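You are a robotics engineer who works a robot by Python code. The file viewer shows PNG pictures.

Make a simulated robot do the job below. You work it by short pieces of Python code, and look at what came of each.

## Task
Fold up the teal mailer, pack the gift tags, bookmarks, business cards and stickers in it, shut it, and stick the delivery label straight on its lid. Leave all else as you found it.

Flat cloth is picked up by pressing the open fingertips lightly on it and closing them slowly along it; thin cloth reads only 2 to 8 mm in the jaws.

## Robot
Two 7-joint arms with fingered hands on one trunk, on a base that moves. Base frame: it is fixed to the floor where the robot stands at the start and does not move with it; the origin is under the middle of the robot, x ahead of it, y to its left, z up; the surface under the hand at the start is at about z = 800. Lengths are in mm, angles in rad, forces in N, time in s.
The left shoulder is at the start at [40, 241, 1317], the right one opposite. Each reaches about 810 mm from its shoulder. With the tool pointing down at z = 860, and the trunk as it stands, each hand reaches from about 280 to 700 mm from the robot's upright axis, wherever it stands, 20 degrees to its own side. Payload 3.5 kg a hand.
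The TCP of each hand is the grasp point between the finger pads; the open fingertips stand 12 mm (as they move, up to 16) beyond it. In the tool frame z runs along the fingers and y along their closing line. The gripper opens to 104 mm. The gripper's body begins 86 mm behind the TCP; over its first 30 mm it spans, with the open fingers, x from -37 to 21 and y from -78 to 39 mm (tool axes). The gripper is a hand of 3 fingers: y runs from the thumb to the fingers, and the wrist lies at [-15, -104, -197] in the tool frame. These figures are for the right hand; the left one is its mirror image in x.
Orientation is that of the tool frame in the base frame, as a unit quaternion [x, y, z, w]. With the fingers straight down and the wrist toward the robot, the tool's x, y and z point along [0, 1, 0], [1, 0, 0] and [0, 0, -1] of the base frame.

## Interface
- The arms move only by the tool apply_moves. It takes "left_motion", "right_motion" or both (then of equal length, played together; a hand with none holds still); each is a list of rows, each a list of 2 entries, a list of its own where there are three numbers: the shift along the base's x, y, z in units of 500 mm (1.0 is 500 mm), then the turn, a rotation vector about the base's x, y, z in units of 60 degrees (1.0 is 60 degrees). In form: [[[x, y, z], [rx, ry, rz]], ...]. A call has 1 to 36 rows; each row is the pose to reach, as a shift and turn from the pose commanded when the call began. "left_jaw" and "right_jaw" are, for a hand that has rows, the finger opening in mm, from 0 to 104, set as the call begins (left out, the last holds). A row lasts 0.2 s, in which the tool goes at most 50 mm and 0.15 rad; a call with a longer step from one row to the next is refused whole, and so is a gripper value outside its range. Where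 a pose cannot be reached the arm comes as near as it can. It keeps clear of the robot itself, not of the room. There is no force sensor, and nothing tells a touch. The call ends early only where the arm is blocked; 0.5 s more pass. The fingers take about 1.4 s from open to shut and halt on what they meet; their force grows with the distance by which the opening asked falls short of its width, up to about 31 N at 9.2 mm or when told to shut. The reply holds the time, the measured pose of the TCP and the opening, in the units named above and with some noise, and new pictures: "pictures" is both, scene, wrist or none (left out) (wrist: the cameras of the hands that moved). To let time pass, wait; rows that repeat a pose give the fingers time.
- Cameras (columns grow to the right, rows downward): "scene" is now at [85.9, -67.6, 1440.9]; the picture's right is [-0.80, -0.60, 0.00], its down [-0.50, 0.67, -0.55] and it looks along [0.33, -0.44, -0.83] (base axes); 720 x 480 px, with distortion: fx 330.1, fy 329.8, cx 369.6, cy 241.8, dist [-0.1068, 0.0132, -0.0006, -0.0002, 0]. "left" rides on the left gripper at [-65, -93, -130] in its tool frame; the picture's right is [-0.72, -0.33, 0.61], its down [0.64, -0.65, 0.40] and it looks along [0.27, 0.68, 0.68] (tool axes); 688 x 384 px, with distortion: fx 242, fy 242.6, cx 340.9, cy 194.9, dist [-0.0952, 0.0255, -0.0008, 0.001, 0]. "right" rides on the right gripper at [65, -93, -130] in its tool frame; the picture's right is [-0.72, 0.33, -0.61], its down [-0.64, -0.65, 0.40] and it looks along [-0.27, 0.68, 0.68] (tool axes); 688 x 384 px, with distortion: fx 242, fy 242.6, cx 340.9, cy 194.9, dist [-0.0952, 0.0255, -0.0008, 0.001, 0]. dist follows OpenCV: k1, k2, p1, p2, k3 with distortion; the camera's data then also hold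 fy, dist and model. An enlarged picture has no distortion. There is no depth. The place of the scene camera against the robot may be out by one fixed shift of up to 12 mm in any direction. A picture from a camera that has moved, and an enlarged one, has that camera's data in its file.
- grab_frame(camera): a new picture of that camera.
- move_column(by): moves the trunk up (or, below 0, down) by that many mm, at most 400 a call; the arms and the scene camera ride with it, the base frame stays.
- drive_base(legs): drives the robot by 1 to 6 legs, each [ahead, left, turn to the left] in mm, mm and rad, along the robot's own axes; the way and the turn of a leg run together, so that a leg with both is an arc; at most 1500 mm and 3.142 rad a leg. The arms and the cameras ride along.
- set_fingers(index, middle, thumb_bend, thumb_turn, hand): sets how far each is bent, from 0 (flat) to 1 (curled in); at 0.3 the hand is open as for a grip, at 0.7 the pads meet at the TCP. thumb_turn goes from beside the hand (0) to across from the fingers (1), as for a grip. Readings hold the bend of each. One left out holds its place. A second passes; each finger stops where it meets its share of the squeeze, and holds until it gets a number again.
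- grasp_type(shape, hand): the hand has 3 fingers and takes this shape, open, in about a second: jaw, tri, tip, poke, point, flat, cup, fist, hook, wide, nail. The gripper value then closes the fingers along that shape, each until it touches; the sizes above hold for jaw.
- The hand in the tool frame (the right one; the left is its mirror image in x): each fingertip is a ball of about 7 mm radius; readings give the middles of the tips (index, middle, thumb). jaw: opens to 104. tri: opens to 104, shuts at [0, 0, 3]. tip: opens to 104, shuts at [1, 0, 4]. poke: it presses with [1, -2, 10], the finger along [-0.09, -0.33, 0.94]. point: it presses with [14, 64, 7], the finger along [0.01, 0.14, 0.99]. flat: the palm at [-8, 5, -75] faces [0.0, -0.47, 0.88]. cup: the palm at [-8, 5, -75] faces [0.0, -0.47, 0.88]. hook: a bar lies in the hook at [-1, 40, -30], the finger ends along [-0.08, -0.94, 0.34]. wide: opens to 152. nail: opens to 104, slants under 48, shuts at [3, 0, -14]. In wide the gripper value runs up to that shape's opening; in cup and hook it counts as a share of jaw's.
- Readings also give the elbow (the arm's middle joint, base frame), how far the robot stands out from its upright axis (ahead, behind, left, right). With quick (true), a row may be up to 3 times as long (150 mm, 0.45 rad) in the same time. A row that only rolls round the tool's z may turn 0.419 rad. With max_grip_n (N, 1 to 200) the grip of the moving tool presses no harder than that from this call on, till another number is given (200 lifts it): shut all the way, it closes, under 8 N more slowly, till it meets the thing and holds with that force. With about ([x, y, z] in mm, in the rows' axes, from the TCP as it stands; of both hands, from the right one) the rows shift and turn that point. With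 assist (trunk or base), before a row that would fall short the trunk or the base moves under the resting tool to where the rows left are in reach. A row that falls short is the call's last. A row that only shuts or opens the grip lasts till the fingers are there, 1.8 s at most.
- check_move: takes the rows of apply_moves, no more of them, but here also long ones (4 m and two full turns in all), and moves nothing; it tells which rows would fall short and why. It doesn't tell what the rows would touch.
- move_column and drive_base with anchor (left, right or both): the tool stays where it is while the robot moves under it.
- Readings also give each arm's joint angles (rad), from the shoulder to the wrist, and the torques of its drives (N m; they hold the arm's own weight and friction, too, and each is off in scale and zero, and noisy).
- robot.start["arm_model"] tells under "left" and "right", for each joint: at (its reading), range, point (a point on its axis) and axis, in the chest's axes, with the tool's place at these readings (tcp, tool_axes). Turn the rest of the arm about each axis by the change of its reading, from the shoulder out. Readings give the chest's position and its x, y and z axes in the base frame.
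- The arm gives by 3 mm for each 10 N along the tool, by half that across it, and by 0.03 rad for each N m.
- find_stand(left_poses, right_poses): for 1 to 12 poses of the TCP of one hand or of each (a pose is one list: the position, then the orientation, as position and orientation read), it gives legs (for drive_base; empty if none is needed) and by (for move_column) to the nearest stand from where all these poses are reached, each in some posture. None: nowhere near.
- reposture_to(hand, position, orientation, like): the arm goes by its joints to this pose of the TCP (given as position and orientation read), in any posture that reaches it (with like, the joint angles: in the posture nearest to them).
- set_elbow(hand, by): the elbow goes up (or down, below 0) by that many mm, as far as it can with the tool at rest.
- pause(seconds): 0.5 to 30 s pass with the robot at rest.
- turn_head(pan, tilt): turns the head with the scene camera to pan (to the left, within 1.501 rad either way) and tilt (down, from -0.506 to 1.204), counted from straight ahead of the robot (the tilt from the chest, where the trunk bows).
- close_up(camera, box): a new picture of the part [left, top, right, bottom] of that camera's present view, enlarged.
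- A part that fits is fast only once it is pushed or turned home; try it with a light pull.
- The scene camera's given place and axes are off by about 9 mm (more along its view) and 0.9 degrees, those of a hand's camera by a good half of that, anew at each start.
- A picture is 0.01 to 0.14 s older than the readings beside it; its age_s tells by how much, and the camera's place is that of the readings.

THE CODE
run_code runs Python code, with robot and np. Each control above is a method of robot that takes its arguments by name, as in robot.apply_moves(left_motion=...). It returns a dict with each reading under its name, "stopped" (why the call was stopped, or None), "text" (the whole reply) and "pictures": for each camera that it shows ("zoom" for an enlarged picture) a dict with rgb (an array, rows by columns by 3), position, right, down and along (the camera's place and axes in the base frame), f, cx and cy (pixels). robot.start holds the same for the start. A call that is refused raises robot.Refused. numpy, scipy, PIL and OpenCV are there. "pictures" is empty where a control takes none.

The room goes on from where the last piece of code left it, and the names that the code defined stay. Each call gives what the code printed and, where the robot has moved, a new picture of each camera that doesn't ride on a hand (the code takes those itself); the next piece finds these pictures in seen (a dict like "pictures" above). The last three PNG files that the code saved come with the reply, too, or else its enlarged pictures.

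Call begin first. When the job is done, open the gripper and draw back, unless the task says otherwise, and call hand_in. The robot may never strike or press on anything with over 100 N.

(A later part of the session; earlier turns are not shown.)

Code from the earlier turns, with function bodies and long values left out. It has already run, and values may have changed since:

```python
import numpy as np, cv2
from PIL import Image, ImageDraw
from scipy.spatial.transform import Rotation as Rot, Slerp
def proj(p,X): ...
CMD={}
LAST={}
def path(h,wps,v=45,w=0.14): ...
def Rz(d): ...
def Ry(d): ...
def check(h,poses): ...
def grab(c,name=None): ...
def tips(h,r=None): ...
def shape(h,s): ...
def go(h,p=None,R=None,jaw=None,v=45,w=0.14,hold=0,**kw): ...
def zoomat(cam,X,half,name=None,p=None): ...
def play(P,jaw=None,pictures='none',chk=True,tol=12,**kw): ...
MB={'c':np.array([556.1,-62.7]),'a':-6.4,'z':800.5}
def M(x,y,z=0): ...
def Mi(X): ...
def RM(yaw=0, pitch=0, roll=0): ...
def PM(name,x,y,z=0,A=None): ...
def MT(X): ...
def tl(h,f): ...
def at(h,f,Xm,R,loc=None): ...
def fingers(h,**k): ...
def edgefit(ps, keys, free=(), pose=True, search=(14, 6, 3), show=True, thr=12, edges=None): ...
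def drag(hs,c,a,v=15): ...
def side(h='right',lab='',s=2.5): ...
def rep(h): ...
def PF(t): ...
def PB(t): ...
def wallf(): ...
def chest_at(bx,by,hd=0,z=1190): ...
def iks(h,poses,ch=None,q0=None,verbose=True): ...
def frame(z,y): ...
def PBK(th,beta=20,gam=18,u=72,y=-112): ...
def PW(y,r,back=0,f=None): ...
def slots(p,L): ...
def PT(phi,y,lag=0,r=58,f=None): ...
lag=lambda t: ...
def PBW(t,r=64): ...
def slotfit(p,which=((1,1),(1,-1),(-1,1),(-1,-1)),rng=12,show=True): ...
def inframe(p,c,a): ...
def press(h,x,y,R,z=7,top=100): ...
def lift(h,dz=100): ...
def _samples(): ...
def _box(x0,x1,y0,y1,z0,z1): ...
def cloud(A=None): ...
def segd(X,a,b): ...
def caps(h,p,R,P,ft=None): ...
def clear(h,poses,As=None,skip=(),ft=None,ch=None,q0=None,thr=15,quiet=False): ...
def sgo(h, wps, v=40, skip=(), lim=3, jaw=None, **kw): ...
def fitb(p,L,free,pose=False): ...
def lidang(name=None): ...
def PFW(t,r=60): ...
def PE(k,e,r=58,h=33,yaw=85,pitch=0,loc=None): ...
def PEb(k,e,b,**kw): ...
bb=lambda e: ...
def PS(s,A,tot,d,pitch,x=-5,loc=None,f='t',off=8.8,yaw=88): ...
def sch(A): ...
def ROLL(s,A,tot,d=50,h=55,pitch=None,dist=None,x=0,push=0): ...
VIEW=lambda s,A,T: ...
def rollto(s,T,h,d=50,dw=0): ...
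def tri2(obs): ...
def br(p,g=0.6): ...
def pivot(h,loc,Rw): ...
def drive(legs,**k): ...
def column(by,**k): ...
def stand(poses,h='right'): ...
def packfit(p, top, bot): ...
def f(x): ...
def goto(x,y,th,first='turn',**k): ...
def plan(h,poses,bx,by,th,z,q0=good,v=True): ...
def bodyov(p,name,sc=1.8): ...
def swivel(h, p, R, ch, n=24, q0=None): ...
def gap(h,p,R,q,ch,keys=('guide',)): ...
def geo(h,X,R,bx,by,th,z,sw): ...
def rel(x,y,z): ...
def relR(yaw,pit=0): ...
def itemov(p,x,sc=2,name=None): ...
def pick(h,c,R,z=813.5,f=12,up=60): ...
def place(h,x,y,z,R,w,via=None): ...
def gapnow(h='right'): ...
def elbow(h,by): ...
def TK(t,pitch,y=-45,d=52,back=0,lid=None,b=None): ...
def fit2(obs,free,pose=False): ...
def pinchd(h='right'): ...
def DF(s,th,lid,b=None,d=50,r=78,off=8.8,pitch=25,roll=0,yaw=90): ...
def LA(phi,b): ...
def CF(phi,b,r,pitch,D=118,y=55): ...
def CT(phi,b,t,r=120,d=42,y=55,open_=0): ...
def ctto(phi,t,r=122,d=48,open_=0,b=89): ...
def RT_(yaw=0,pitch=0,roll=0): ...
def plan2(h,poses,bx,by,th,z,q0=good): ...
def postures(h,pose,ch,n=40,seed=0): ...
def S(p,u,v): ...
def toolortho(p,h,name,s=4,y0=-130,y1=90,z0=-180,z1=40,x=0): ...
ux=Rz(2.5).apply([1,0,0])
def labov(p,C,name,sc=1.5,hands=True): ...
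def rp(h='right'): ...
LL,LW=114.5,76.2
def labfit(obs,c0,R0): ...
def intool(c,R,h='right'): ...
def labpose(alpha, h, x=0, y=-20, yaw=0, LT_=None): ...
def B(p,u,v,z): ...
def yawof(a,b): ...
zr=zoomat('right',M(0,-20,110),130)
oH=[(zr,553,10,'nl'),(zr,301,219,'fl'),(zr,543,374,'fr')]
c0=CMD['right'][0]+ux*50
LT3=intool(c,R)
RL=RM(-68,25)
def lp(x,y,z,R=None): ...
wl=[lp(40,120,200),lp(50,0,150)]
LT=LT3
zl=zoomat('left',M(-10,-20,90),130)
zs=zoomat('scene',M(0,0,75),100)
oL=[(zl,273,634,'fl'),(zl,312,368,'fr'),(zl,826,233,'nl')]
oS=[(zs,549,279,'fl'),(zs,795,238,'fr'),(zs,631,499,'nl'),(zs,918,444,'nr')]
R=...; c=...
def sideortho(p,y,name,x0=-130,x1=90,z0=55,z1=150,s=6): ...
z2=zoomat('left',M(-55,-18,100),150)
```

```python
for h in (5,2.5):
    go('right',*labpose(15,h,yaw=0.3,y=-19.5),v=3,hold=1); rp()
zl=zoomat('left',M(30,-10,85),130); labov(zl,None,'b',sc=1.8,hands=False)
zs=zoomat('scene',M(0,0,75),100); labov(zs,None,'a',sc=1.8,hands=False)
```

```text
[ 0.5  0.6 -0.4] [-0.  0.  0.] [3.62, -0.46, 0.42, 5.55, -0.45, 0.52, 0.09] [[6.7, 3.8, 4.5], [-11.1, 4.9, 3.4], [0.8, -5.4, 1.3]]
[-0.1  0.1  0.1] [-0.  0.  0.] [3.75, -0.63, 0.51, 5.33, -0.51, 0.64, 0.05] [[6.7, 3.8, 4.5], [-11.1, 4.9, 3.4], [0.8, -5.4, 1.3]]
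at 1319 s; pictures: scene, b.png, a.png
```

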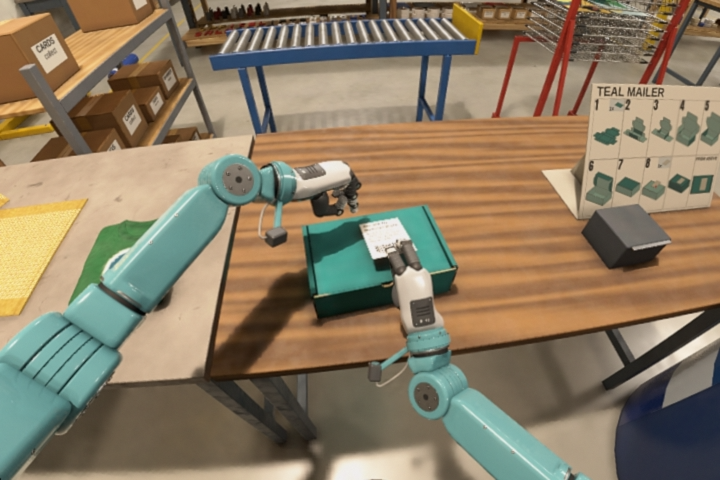

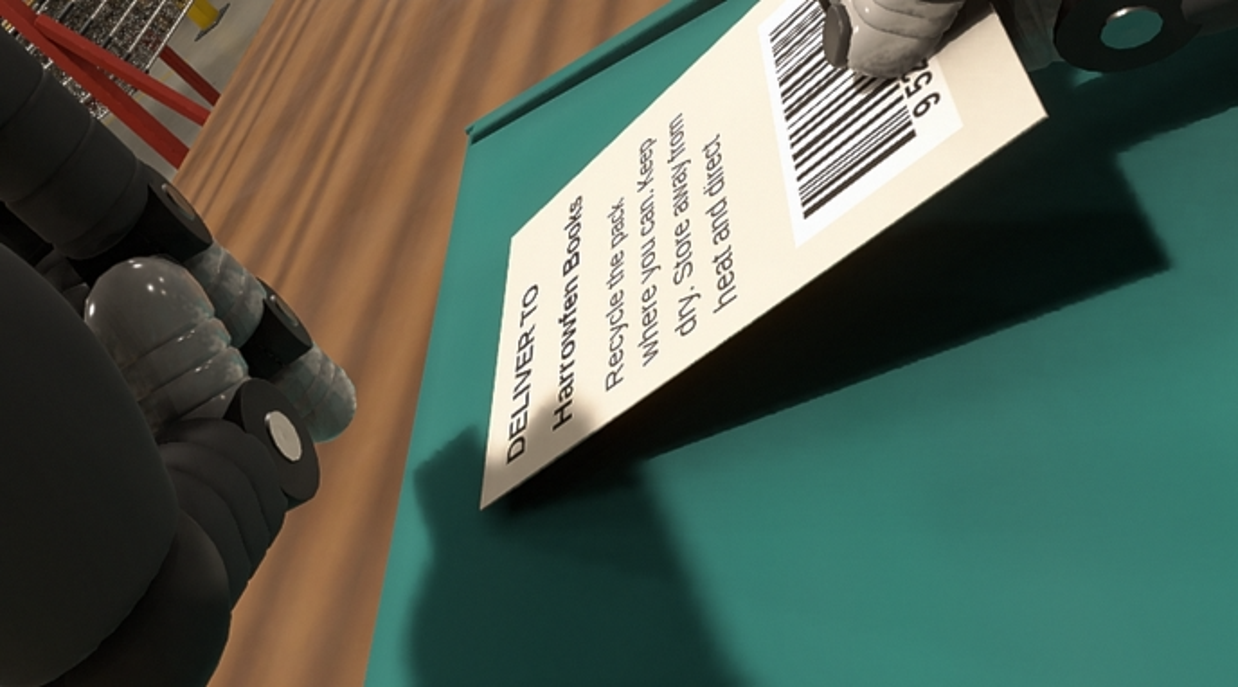

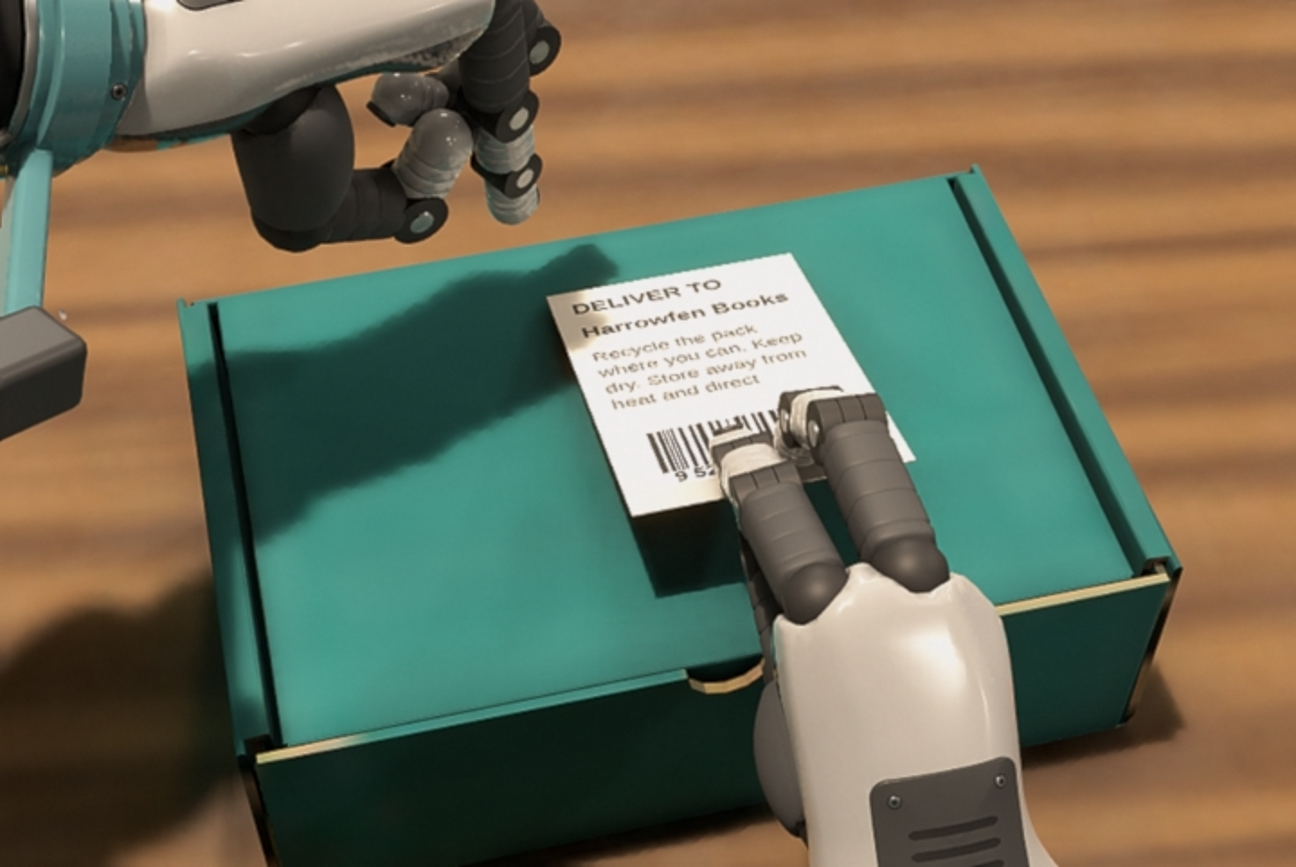

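```python
oL=[(zl,481,510,'fl'),(zl,512,237,'fr'),(zl,1048,116,'nl')]; oS=[(zs,546,296,'fl'),(zs,791,253,'fr'),(zs,632,516,'nl'),(zs,915,460,'nr')]
for o in (oL,oS,oL+oS):
    c,R=labfit(o,c0,Rz(5)*Ry(14)); print(' far',Mi(c+R.apply([LL/2,0,0])).round(1),'near',Mi(c-R.apply([LL/2,0,0])).round(1))
a_,b_=B(zs,546,296,881.5),B(zs,791,253,881.5); print('far edge',Mi(a_).round(1),Mi(b_).round(1),yawof(b_,a_)-90)
a_,b_=B(zs,217,299,880.5),B(zs,946,177,880.5); print('lid back',Mi(a_).round(1),Mi(b_).round(1),yawof(b_,a_)-90)
a_,b_=B(zl,481,510,881.5),B(zl,512,237,881.5); print('far edge L',Mi(a_).round(1),Mi(b_).round(1),yawof(b_,a_)-90)
a_,b_=B(zl,366,680,880.5),B(zl,467,150,880.5); print('lid back L',Mi(a_).round(1),Mi(b_).round(1),yawof(b_,a_)-90)
```

```text
label c [ 494.7 -104.4  897.4] yaw,pitch(down+),roll [ 5.66 15.61 -0.44] res [0. 0. 0.]
 far [ 58.5 -22.   79.9] near [-51.8 -22.4 110.8]
label c [ 493.9 -102.3  896.5] yaw,pitch(down+),roll [ 5.73 15.48 -0.28] res [0.17 0.19 0.16 0.17]
 far [ 58.  -19.8  79.2] near [-52.4 -20.3 109.8]
label c [ 493.2 -102.3  898.2] yaw,pitch(down+),roll [ 5.53 15.64 -0.04] res [0.83 0.71 1.35 0.83 0.6  0.94 0.49]
 far [ 57.2 -20.   80.8] near [-53.1 -20.1 111.7]
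far edge [57.4 18.5 79.5] [ 57.9 -57.9  79.5] 5.829069806841815
lid back [ 80.1 115.   78.5] [  80.2 -115.3   78.5] 5.4736630066692555
far edge L [58.5 15.9 79.5] [ 59.4 -61.2  79.5] 6.179032267440988
lid back L [82.2 44.1 78.5] [  82.2 -114.    78.5] 5.467064948143374
at 1319 s; pictures: none, as the robot has not moved
```

```python
go('right',*labpose(15,0.3,yaw=0.15,y=-19.5),v=3,hold=1); rp()
locL=tl('left','i'); print(locL)
def lp(x,y,z,R=None): 
    R=R or RL; return M(x,y,z)-R.apply(locL),R
go('left',*lp(50,-20,115),v=15); go('left',*lp(50,-20,96),v=6,hold=2); rep('left')
zl=zoomat('left',M(30,-20,88),130); labov(zl,None,'b',sc=1.8,hands=False)
zs=zoomat('scene',M(0,0,75),100); labov(zs,None,'a',sc=1.8,hands=False)
```

```text
[ 0.1  1.5 -0.5] [0.  0.2 0.2] [3.31, -0.5, 0.58, 5.28, -0.41, 0.52, 0.04] [[6.7, 3.8, 4.5], [-11.1, 4.9, 3.4], [0.8, -5.4, 1.3]]
[-1.6  1.4  2.9]
l [[49.8, -20.9, 98.5], [50.0, 6.6, 141.7], [37.6, -1.6, 136.1]] err [-0.2 -0.9  2.5] [14.52, -2.25, 2.4, 3.92, 0.28, 0.51, 0.32] [0.7, 0.93, 1.0, 1.0]
at 1322 s; pictures: scene, b.png, a.png
```

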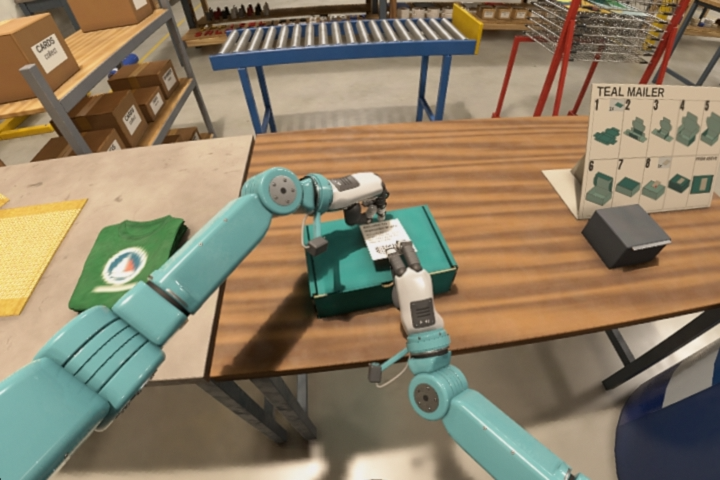

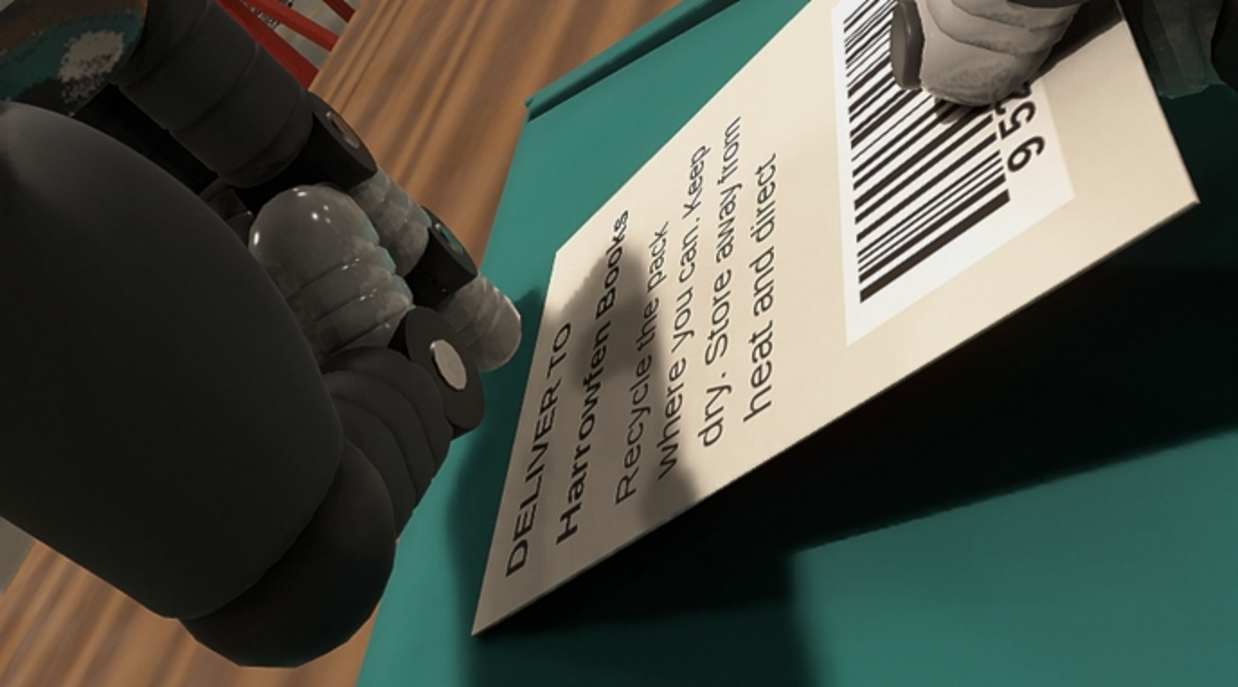

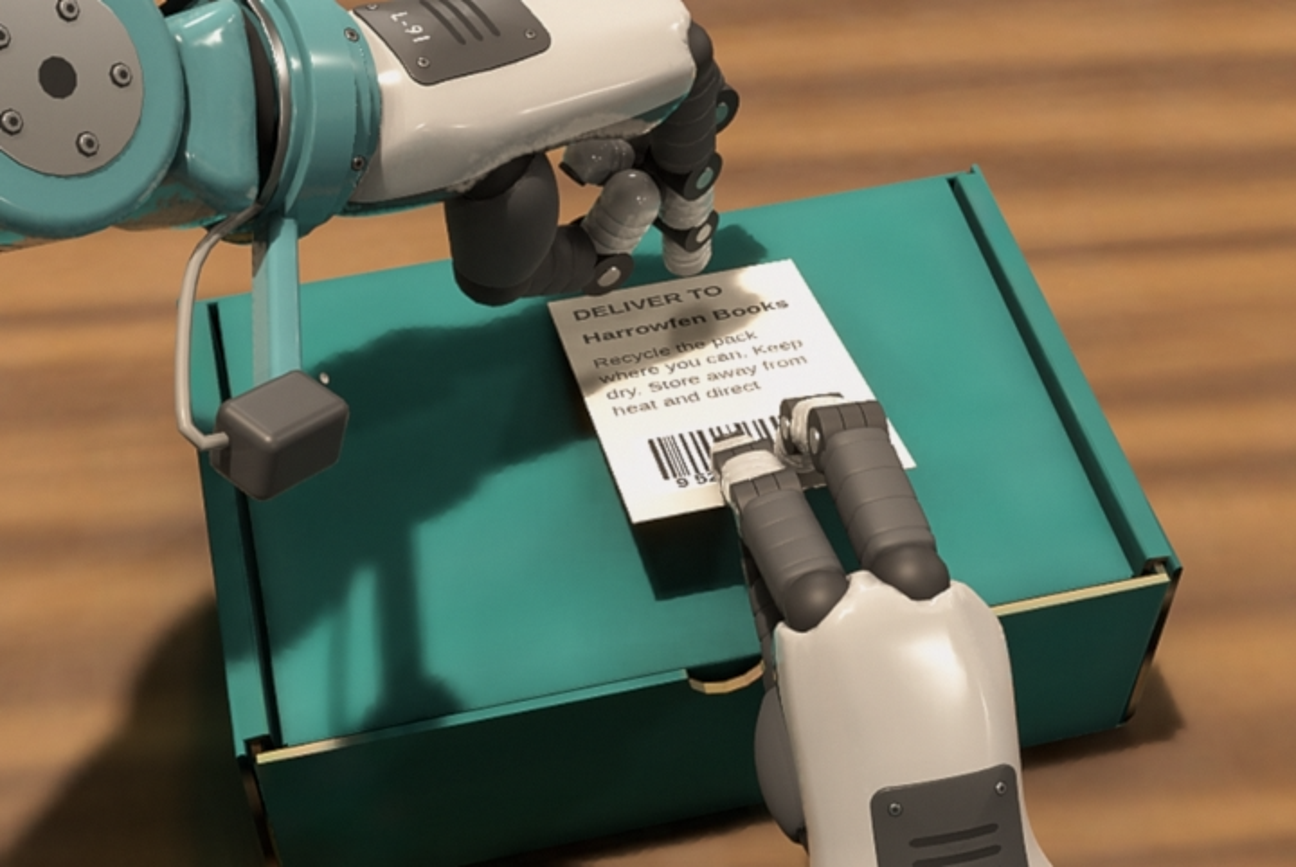

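```python
for z in (91,89,87.5,86.5,85.5):
    go('left',*lp(49.5,-19.5,z),v=3,hold=0); print(z,end=' '); rep('left')
    if LAST['left_joint torques'][0]<13.2: break
rp()
zl=zoomat('left',M(30,-20,88),130); labov(zl,None,'b',sc=1.8,hands=False)
zs=zoomat('scene',M(0,0,75),100); labov(zs,None,'a',sc=1.8,hands=False)
```

```text
91 l [[50.4, -20.7, 94.0], [50.6, 6.9, 137.1], [38.2, -1.4, 131.6]] err [ 0.9 -1.2  3. ] [14.33, -2.0, 2.91, 4.23, 0.29, 0.61, 0.23] [0.7, 0.93, 1.0, 1.0]
89 l [[50.1, -18.7, 91.2], [50.2, 8.8, 134.4], [37.9, 0.5, 128.8]] err [0.6 0.8 2.2] [14.37, -2.64, 2.39, 4.14, 0.24, 0.55, 0.3] [0.7, 0.93, 1.0, 1.0]
87.5 l [[49.9, -20.7, 89.0], [50.1, 6.8, 132.2], [37.7, -1.5, 126.6]] err [ 0.3 -1.2  1.5] [15.03, -2.41, 2.48, 3.63, 0.22, 0.53, 0.28] [0.7, 0.93, 1.0, 1.0]
86.5 l [[50.0, -20.5, 87.5], [50.2, 7.0, 130.7], [37.8, -1.2, 125.1]] err [ 0.5 -1.   1. ] [14.58, -2.3, 3.19, 4.32, 0.25, 0.55, 0.28] [0.7, 0.93, 1.0, 1.0]
85.5 l [[50.4, -19.7, 88.2], [50.6, 7.9, 131.4], [38.2, -0.3, 125.8]] err [ 0.9 -0.2  2.7] [13.82, -1.43, 2.7, 3.53, 0.19, 0.37, 0.25] [0.71, 0.93, 1.0, 1.0]
[-1.4 -0.4 -0.1] [0.1 0.2 0.1] [3.68, -0.42, 0.8, 5.4, -0.44, 0.61, 0.05] [[6.7, 3.8, 4.5], [-11.1, 4.9, 3.4], [0.8, -5.4, 1.3]]
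at 1325 s; pictures: scene, b.png, a.png
```

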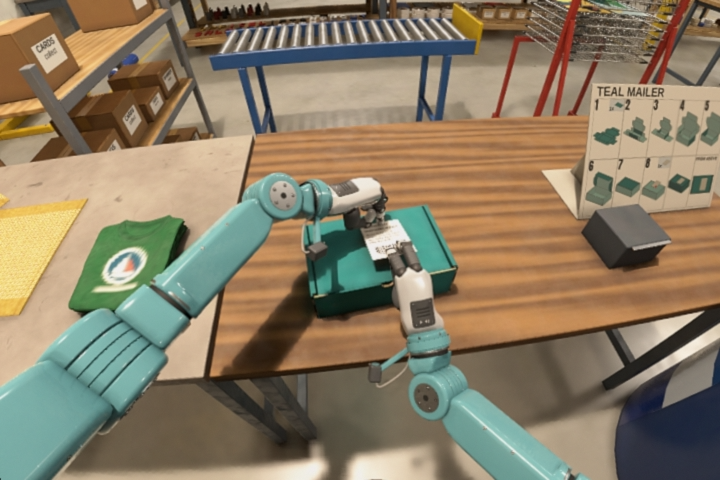

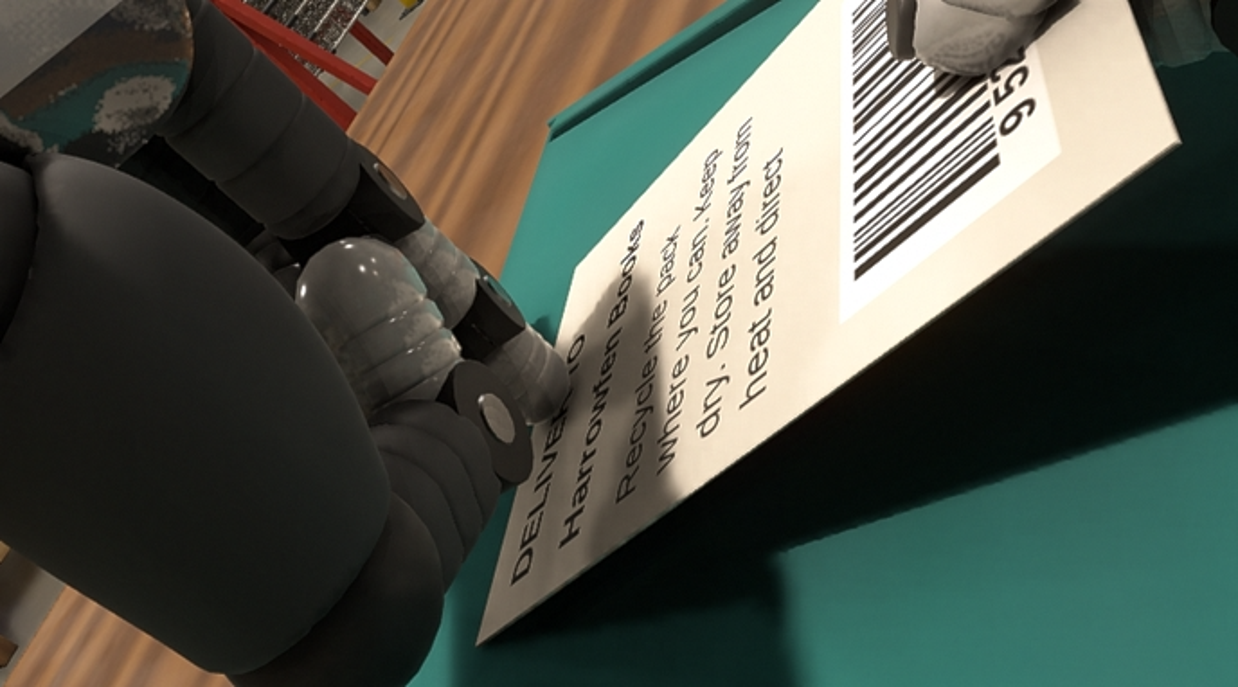

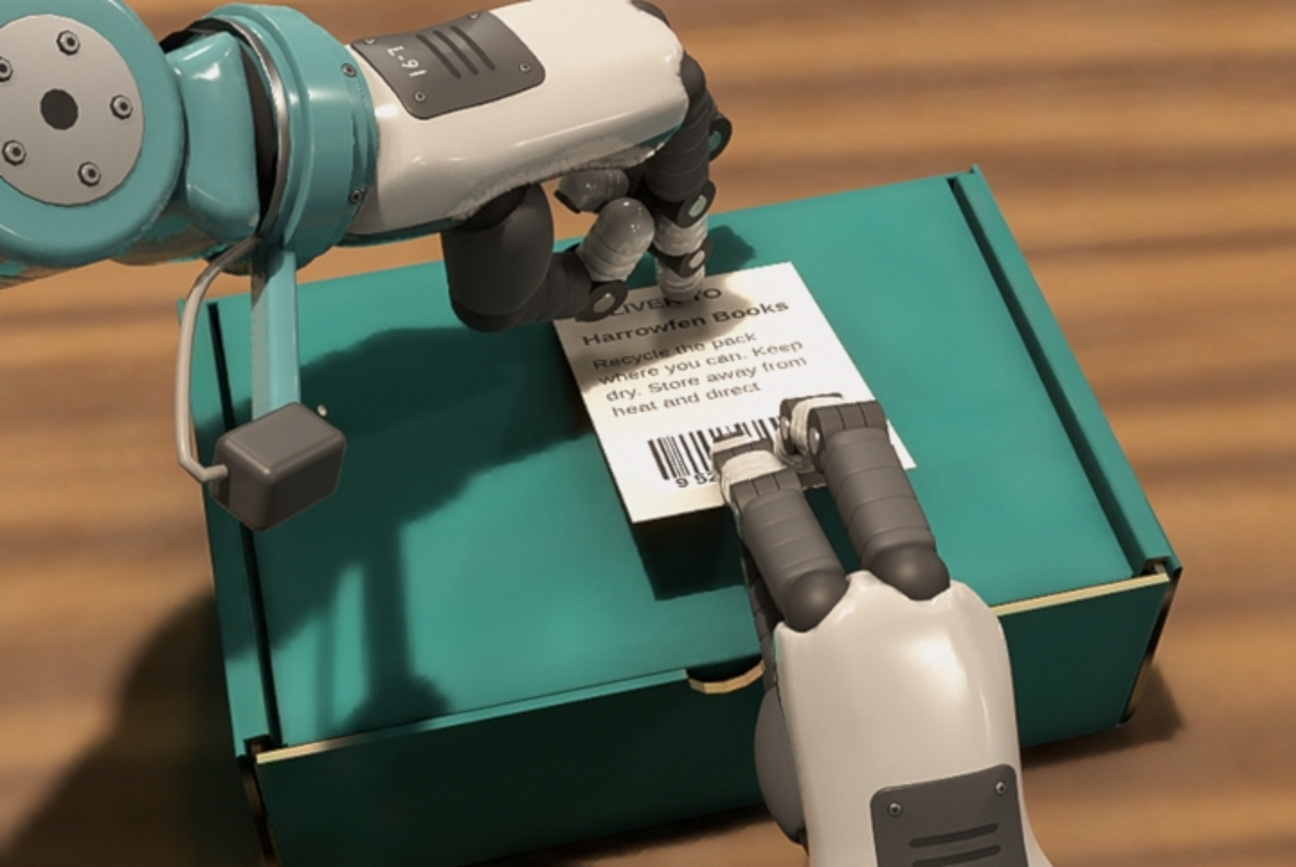

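```python
go('left',*lp(49.5,-19.5,84),v=3); rep('left')
print(LAST['right_bend'])
fingers('right',index=0.55,middle=0.55); rp(); rep('left')
zl=zoomat('left',M(-10,-20,92),150); labov(zl,None,'b',sc=1.8,hands=False)
zs=zoomat('scene',M(0,0,75),100); labov(zs,None,'a',sc=1.8,hands=False)
```

```text
l [[50.5, -19.6, 87.8], [50.7, 8.0, 131.0], [38.3, -0.3, 125.4]] err [ 0.9 -0.1  3.8] [13.39, -2.11, 2.28, 3.09, 0.12, 0.32, 0.28] [0.71, 0.93, 1.0, 1.0]
[0.71, 0.71, 0.71, 1.0]
right [0.58, 0.57, 0.73, 1.0] [[8.3, 21.8, 4.4], [-10.5, 24.9, 3.9], [0.8, -5.4, 1.3]]
[-1.5 -0.4 -0. ] [0.  0.2 0.2] [3.51, -0.39, 0.61, 5.62, -0.45, 0.59, 0.06] [[8.3, 21.8, 4.4], [-10.5, 24.9, 3.9], [0.8, -5.4, 1.3]]
l [[49.6, -18.7, 86.6], [50.7, 7.7, 131.1], [38.4, -0.6, 125.5]] err [ 1.  -0.4  3.9] [13.25, -0.99, 1.6, 3.31, -0.01, 0.05, 0.29] [0.71, 0.93, 1.0, 1.0]
at 1327 s; pictures: scene, b.png, a.png
```

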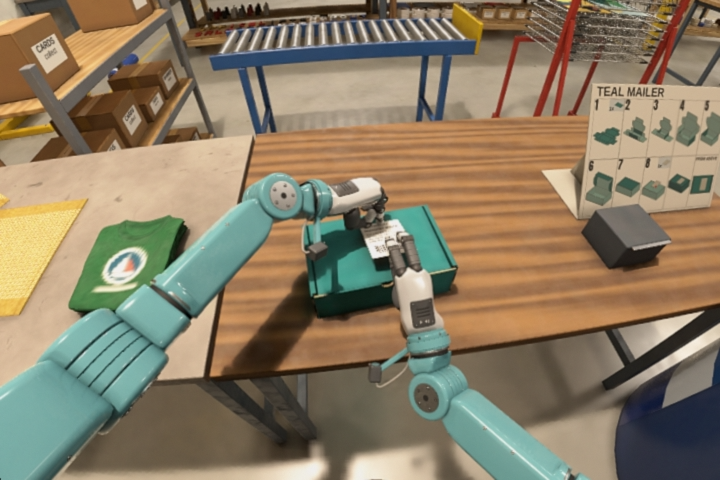

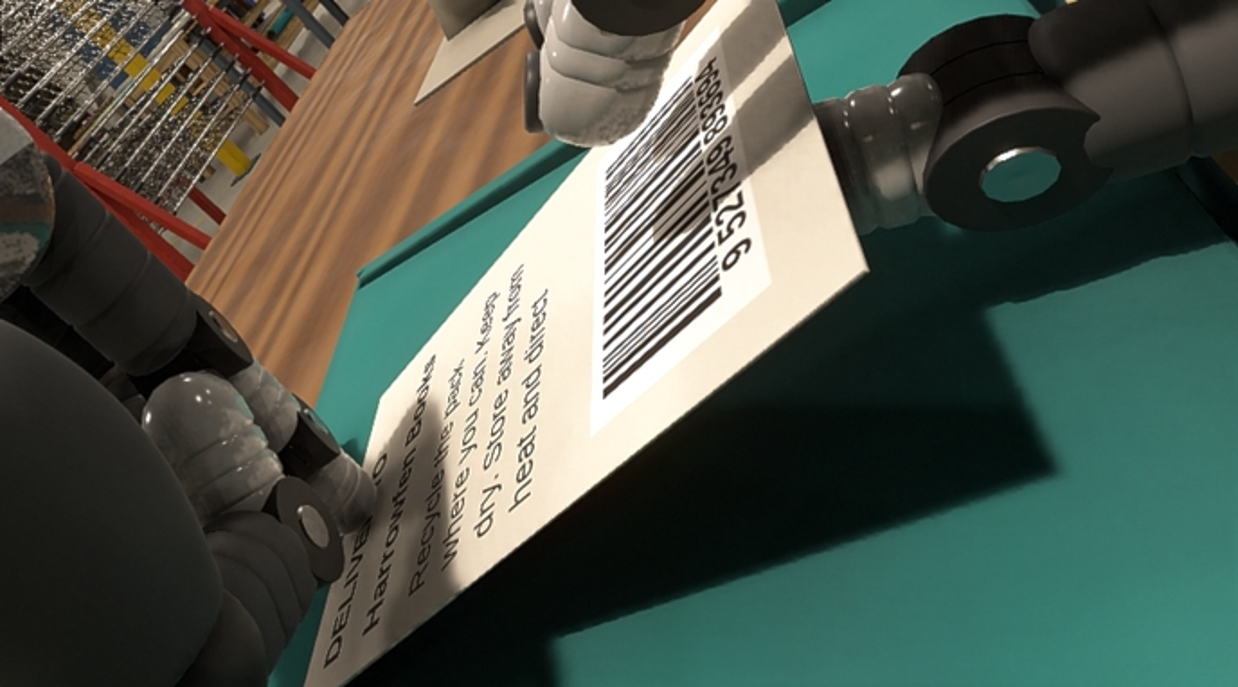

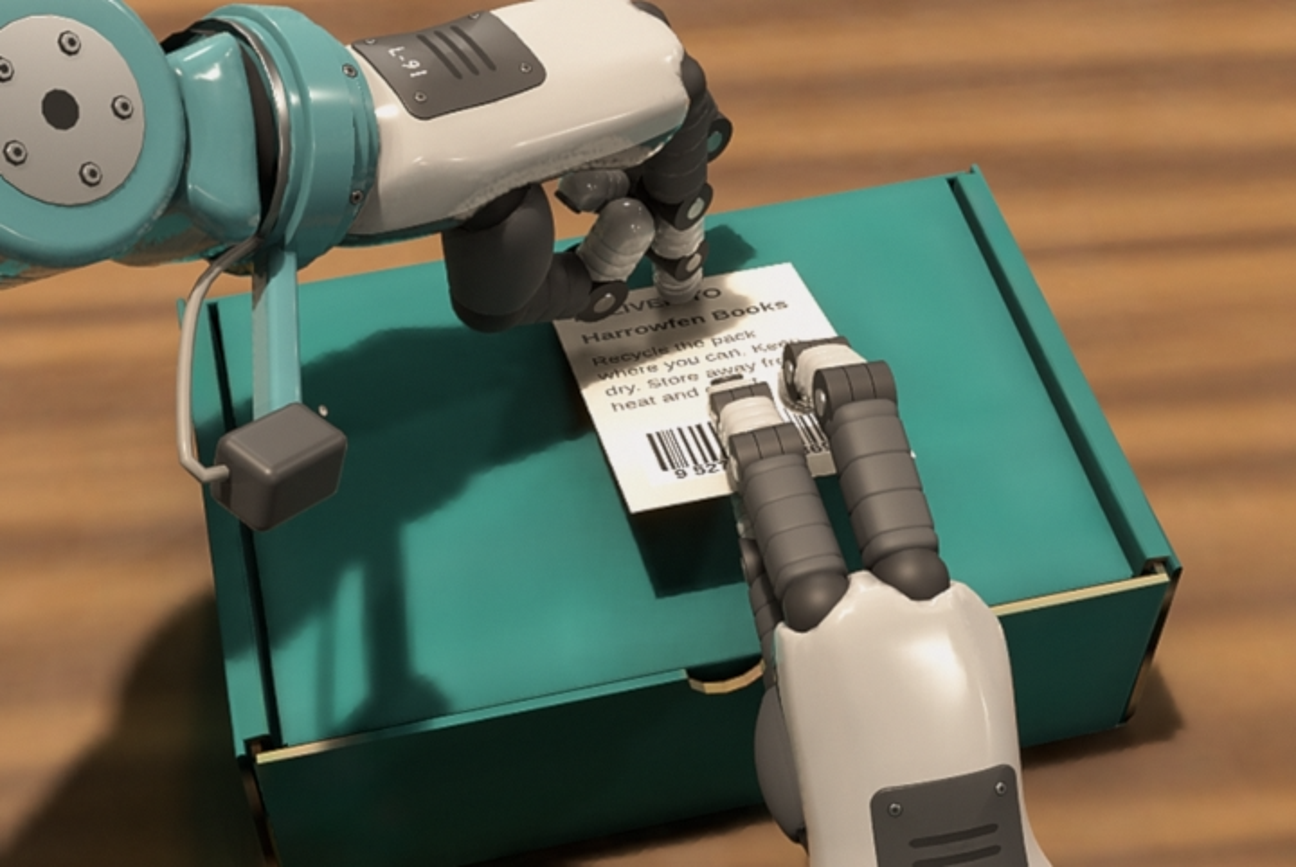

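```python
fingers('right',index=0.45,middle=0.45)
locT=tl('right','t'); p0,R0=CMD['right']; T0=Mi(p0+R0.apply(locT)); print(T0.round(1))
ya=Rz(MB['a']).apply([0,1,0])
def thumbpose(x,z,dp):
    R=Rot.from_rotvec(ya*np.radians(dp))*R0; return M(x,T0[1],z)-R.apply(locT),R
W=[thumbpose(T0[0]-1,98.5,8),thumbpose(T0[0]-2.5,95,18),thumbpose(T0[0]-4,91,29)]
print(check('right',W)); iks('right',W)
play({'right':path('right',W,3,0.04)}); rep('right'); rep('left')
zl=zoomat('left',M(-15,-20,88),160); labov(zl,None,'b',sc=1.8,hands=False)
zs=zoomat('scene',M(0,0,75),100); labov(zs,None,'a',sc=1.8,hands=False)
```

```text
right [0.45, 0.45, 0.74, 1.0] [[6.2, 38.1, 4.0], [-10.4, 40.3, 4.0], [0.8, -5.4, 1.3]]
[-44.2 -17.7 101. ]
every row is in reach
right fingertips at the last pose, as now bent (base frame): [[399.0, -270.0, 926.0], [395.0, -286.0, 926.0], [370.0, -265.0, 893.0]]
r e 0.0 margin 0.52 j2 [-0.04  0.12 -0.48  1.7   0.84  0.59 -0.84] elb [ -12. -273.  915.] wr [ 229. -138.  868.]
r e 0.0 margin 0.32 j2 [-0.15 -0.08 -0.28  1.84  0.88  0.23 -1.02] elb [ -43. -218.  920.] wr [ 225. -139.  903.]
r e 0.0 margin 0.03 j2 [-0.19 -0.37 -0.09  1.97  0.32 -0.17 -0.67] elb [ -52. -140.  941.] wr [ 228. -139.  941.]
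r [[-18.2, -13.6, 124.3], [-18.1, -30.3, 124.2], [-48.8, -17.4, 90.8]] err [-0.6  0.2 -0.2] [3.06, -0.1, 0.77, 5.86, -0.7, -0.35, 0.04] [0.45, 0.45, 0.74, 1.0]
l [[49.1, -17.5, 85.7], [50.2, 8.9, 128.9], [37.9, 0.6, 123.3]] err [0.6 0.8 1.7] [12.85, -1.45, 1.71, 3.54, 0.05, 0.1, 0.23] [0.72, 0.93, 1.0, 1.0]
at 1332 s; pictures: scene, b.png, a.png
```

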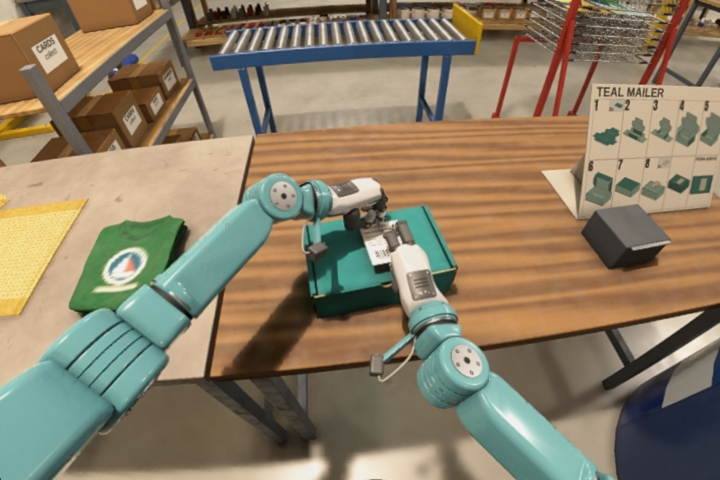

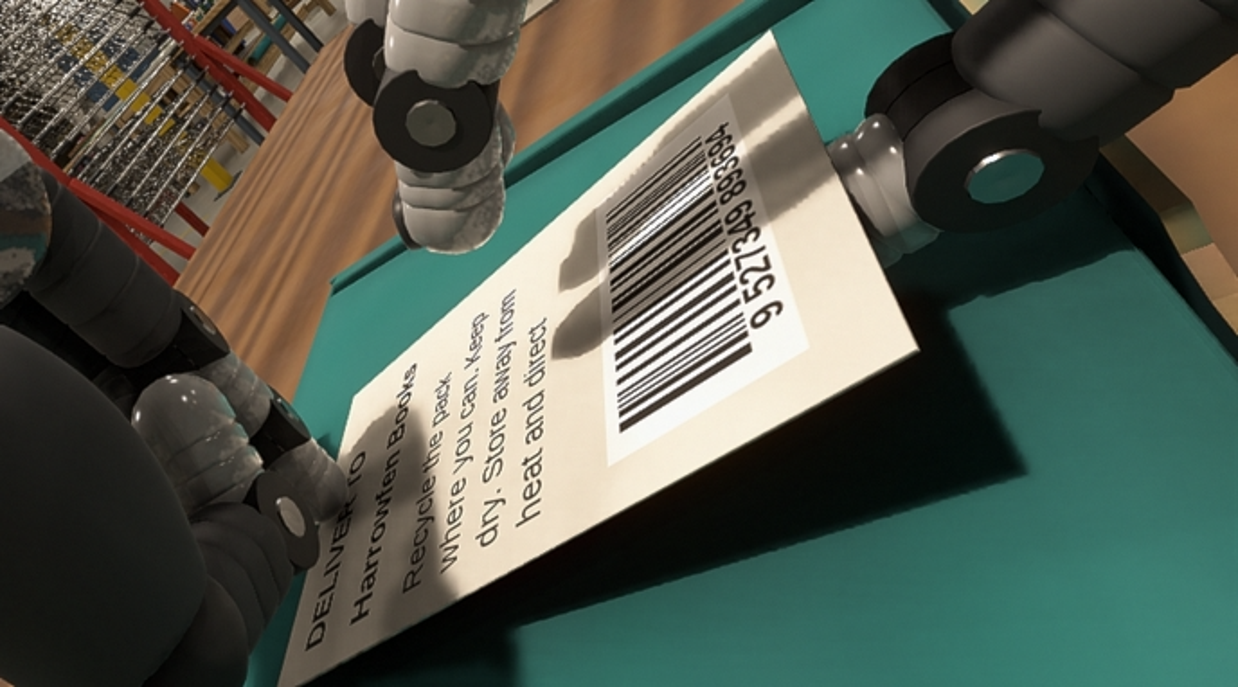

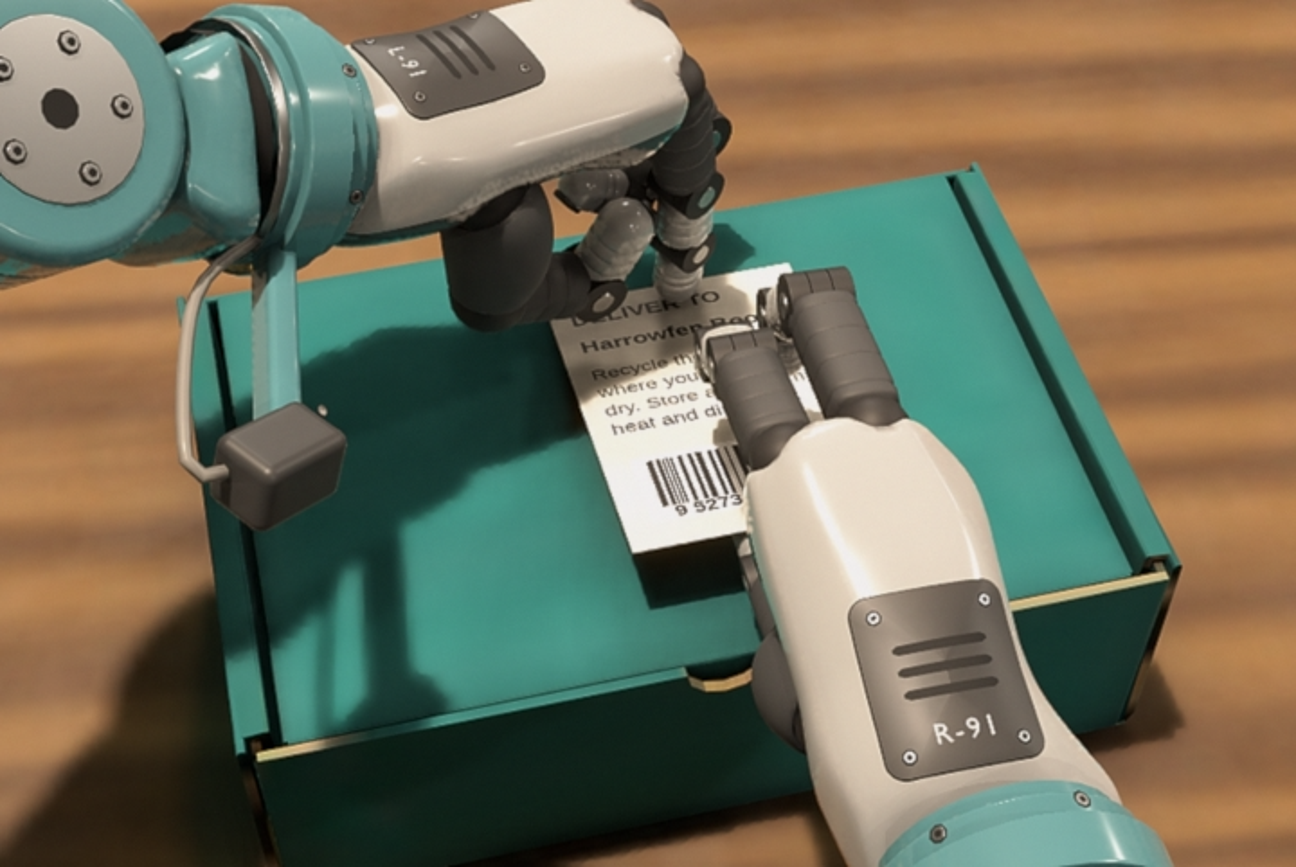

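```python
zl2=zoomat('left',M(5,0,85),200); labov(zl2,None,'b',sc=1.8,hands=False)
Q2=np.array([B(zs,*q,882) for q in [(179,297),(974,162),(1182,566),(238,755)]]); print(Mi(Q2).round(1),yawof(Q2[1],Q2[0])-90,yawof(Q2[2],Q2[3])-90,yawof(Q2[3],Q2[0]),yawof(Q2[2],Q2[1]))
oL=[(zl,354,397,'fr'),(zl,771,31,'nr'),(zl,919,350,'nl')]; oS=[(zs,788,263,'fr'),(zs,633,554,'nl')]
for o in (oL,oL+oS):
    c,R=labfit(o,c0,Rz(5)*Ry(10)); print(' far',Mi(c+R.apply([LL/2,0,0])).round(1),'near',Mi(c-R.apply([LL/2,0,0])).round(1))
```

```text
[[  81.3  126.1   80. ]
 [  82.4 -125.3   80. ]
 [ -81.2 -126.7   80. ]
 [ -82.   126.    80. ]] 5.6985442459133395 5.641433003628407 5.476141370891895 5.947150134277759
label c [ 491.7 -102.5  889.7] yaw,pitch(down+),roll [ 5.88 11.06 -0.01] res [0. 0. 0.]
 far [ 56.8 -19.6  76.7] near [-55.6 -20.5  98.6]
label c [ 491.3 -102.   889.4] yaw,pitch(down+),roll [ 5.95 11.32 -0.34] res [0.5  0.21 0.66 0.57 0.75]
 far [ 56.4 -19.1  76.2] near [-55.8 -20.   98.7]
at 1332 s; pictures: b.png
```

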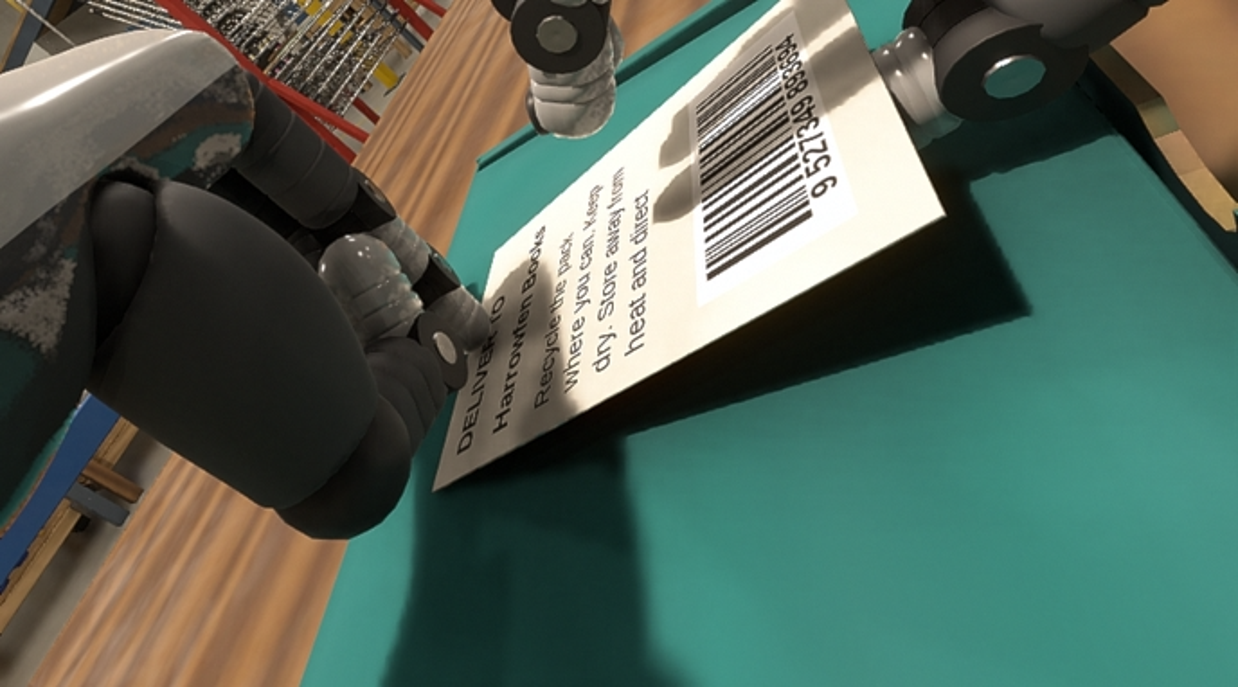

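```python
W=[thumbpose(-54,89.5,29),thumbpose(-60,89.5,29),thumbpose(-66,90.5,29),thumbpose(-72,92,29)]
print(check('right',W))
play({'right':path('right',W,1.5,0.04)}); rep('right'); rep('left')
zl=zoomat('left',M(0,0,85),200); labov(zl,None,'b',sc=1.8,hands=False)
zs=zoomat('scene',M(0,0,75),100); labov(zs,None,'a',sc=1.8,hands=False)
```

```text
every row is in reach
right fingertips at the last pose, as now bent (base frame): [[377.0, -263.0, 928.0], [372.0, -279.0, 927.0], [347.0, -258.0, 894.0]]
r [[-41.7, -12.9, 127.3], [-41.6, -29.5, 127.2], [-72.2, -16.7, 93.7]] err [-0.2  1.   1.7] [2.54, -0.26, 0.66, 5.63, -0.57, -0.29, 0.01] [0.45, 0.45, 0.74, 1.0]
l [[44.2, -10.8, 83.6], [50.0, 8.9, 128.5], [37.0, 0.9, 122.7]] err [0.2 0.8 1.3] [13.8, -1.94, 1.94, 3.58, -0.01, 0.29, 0.23] [0.74, 0.93, 1.0, 1.0]
at 1336 s; pictures: scene, b.png, a.png
```

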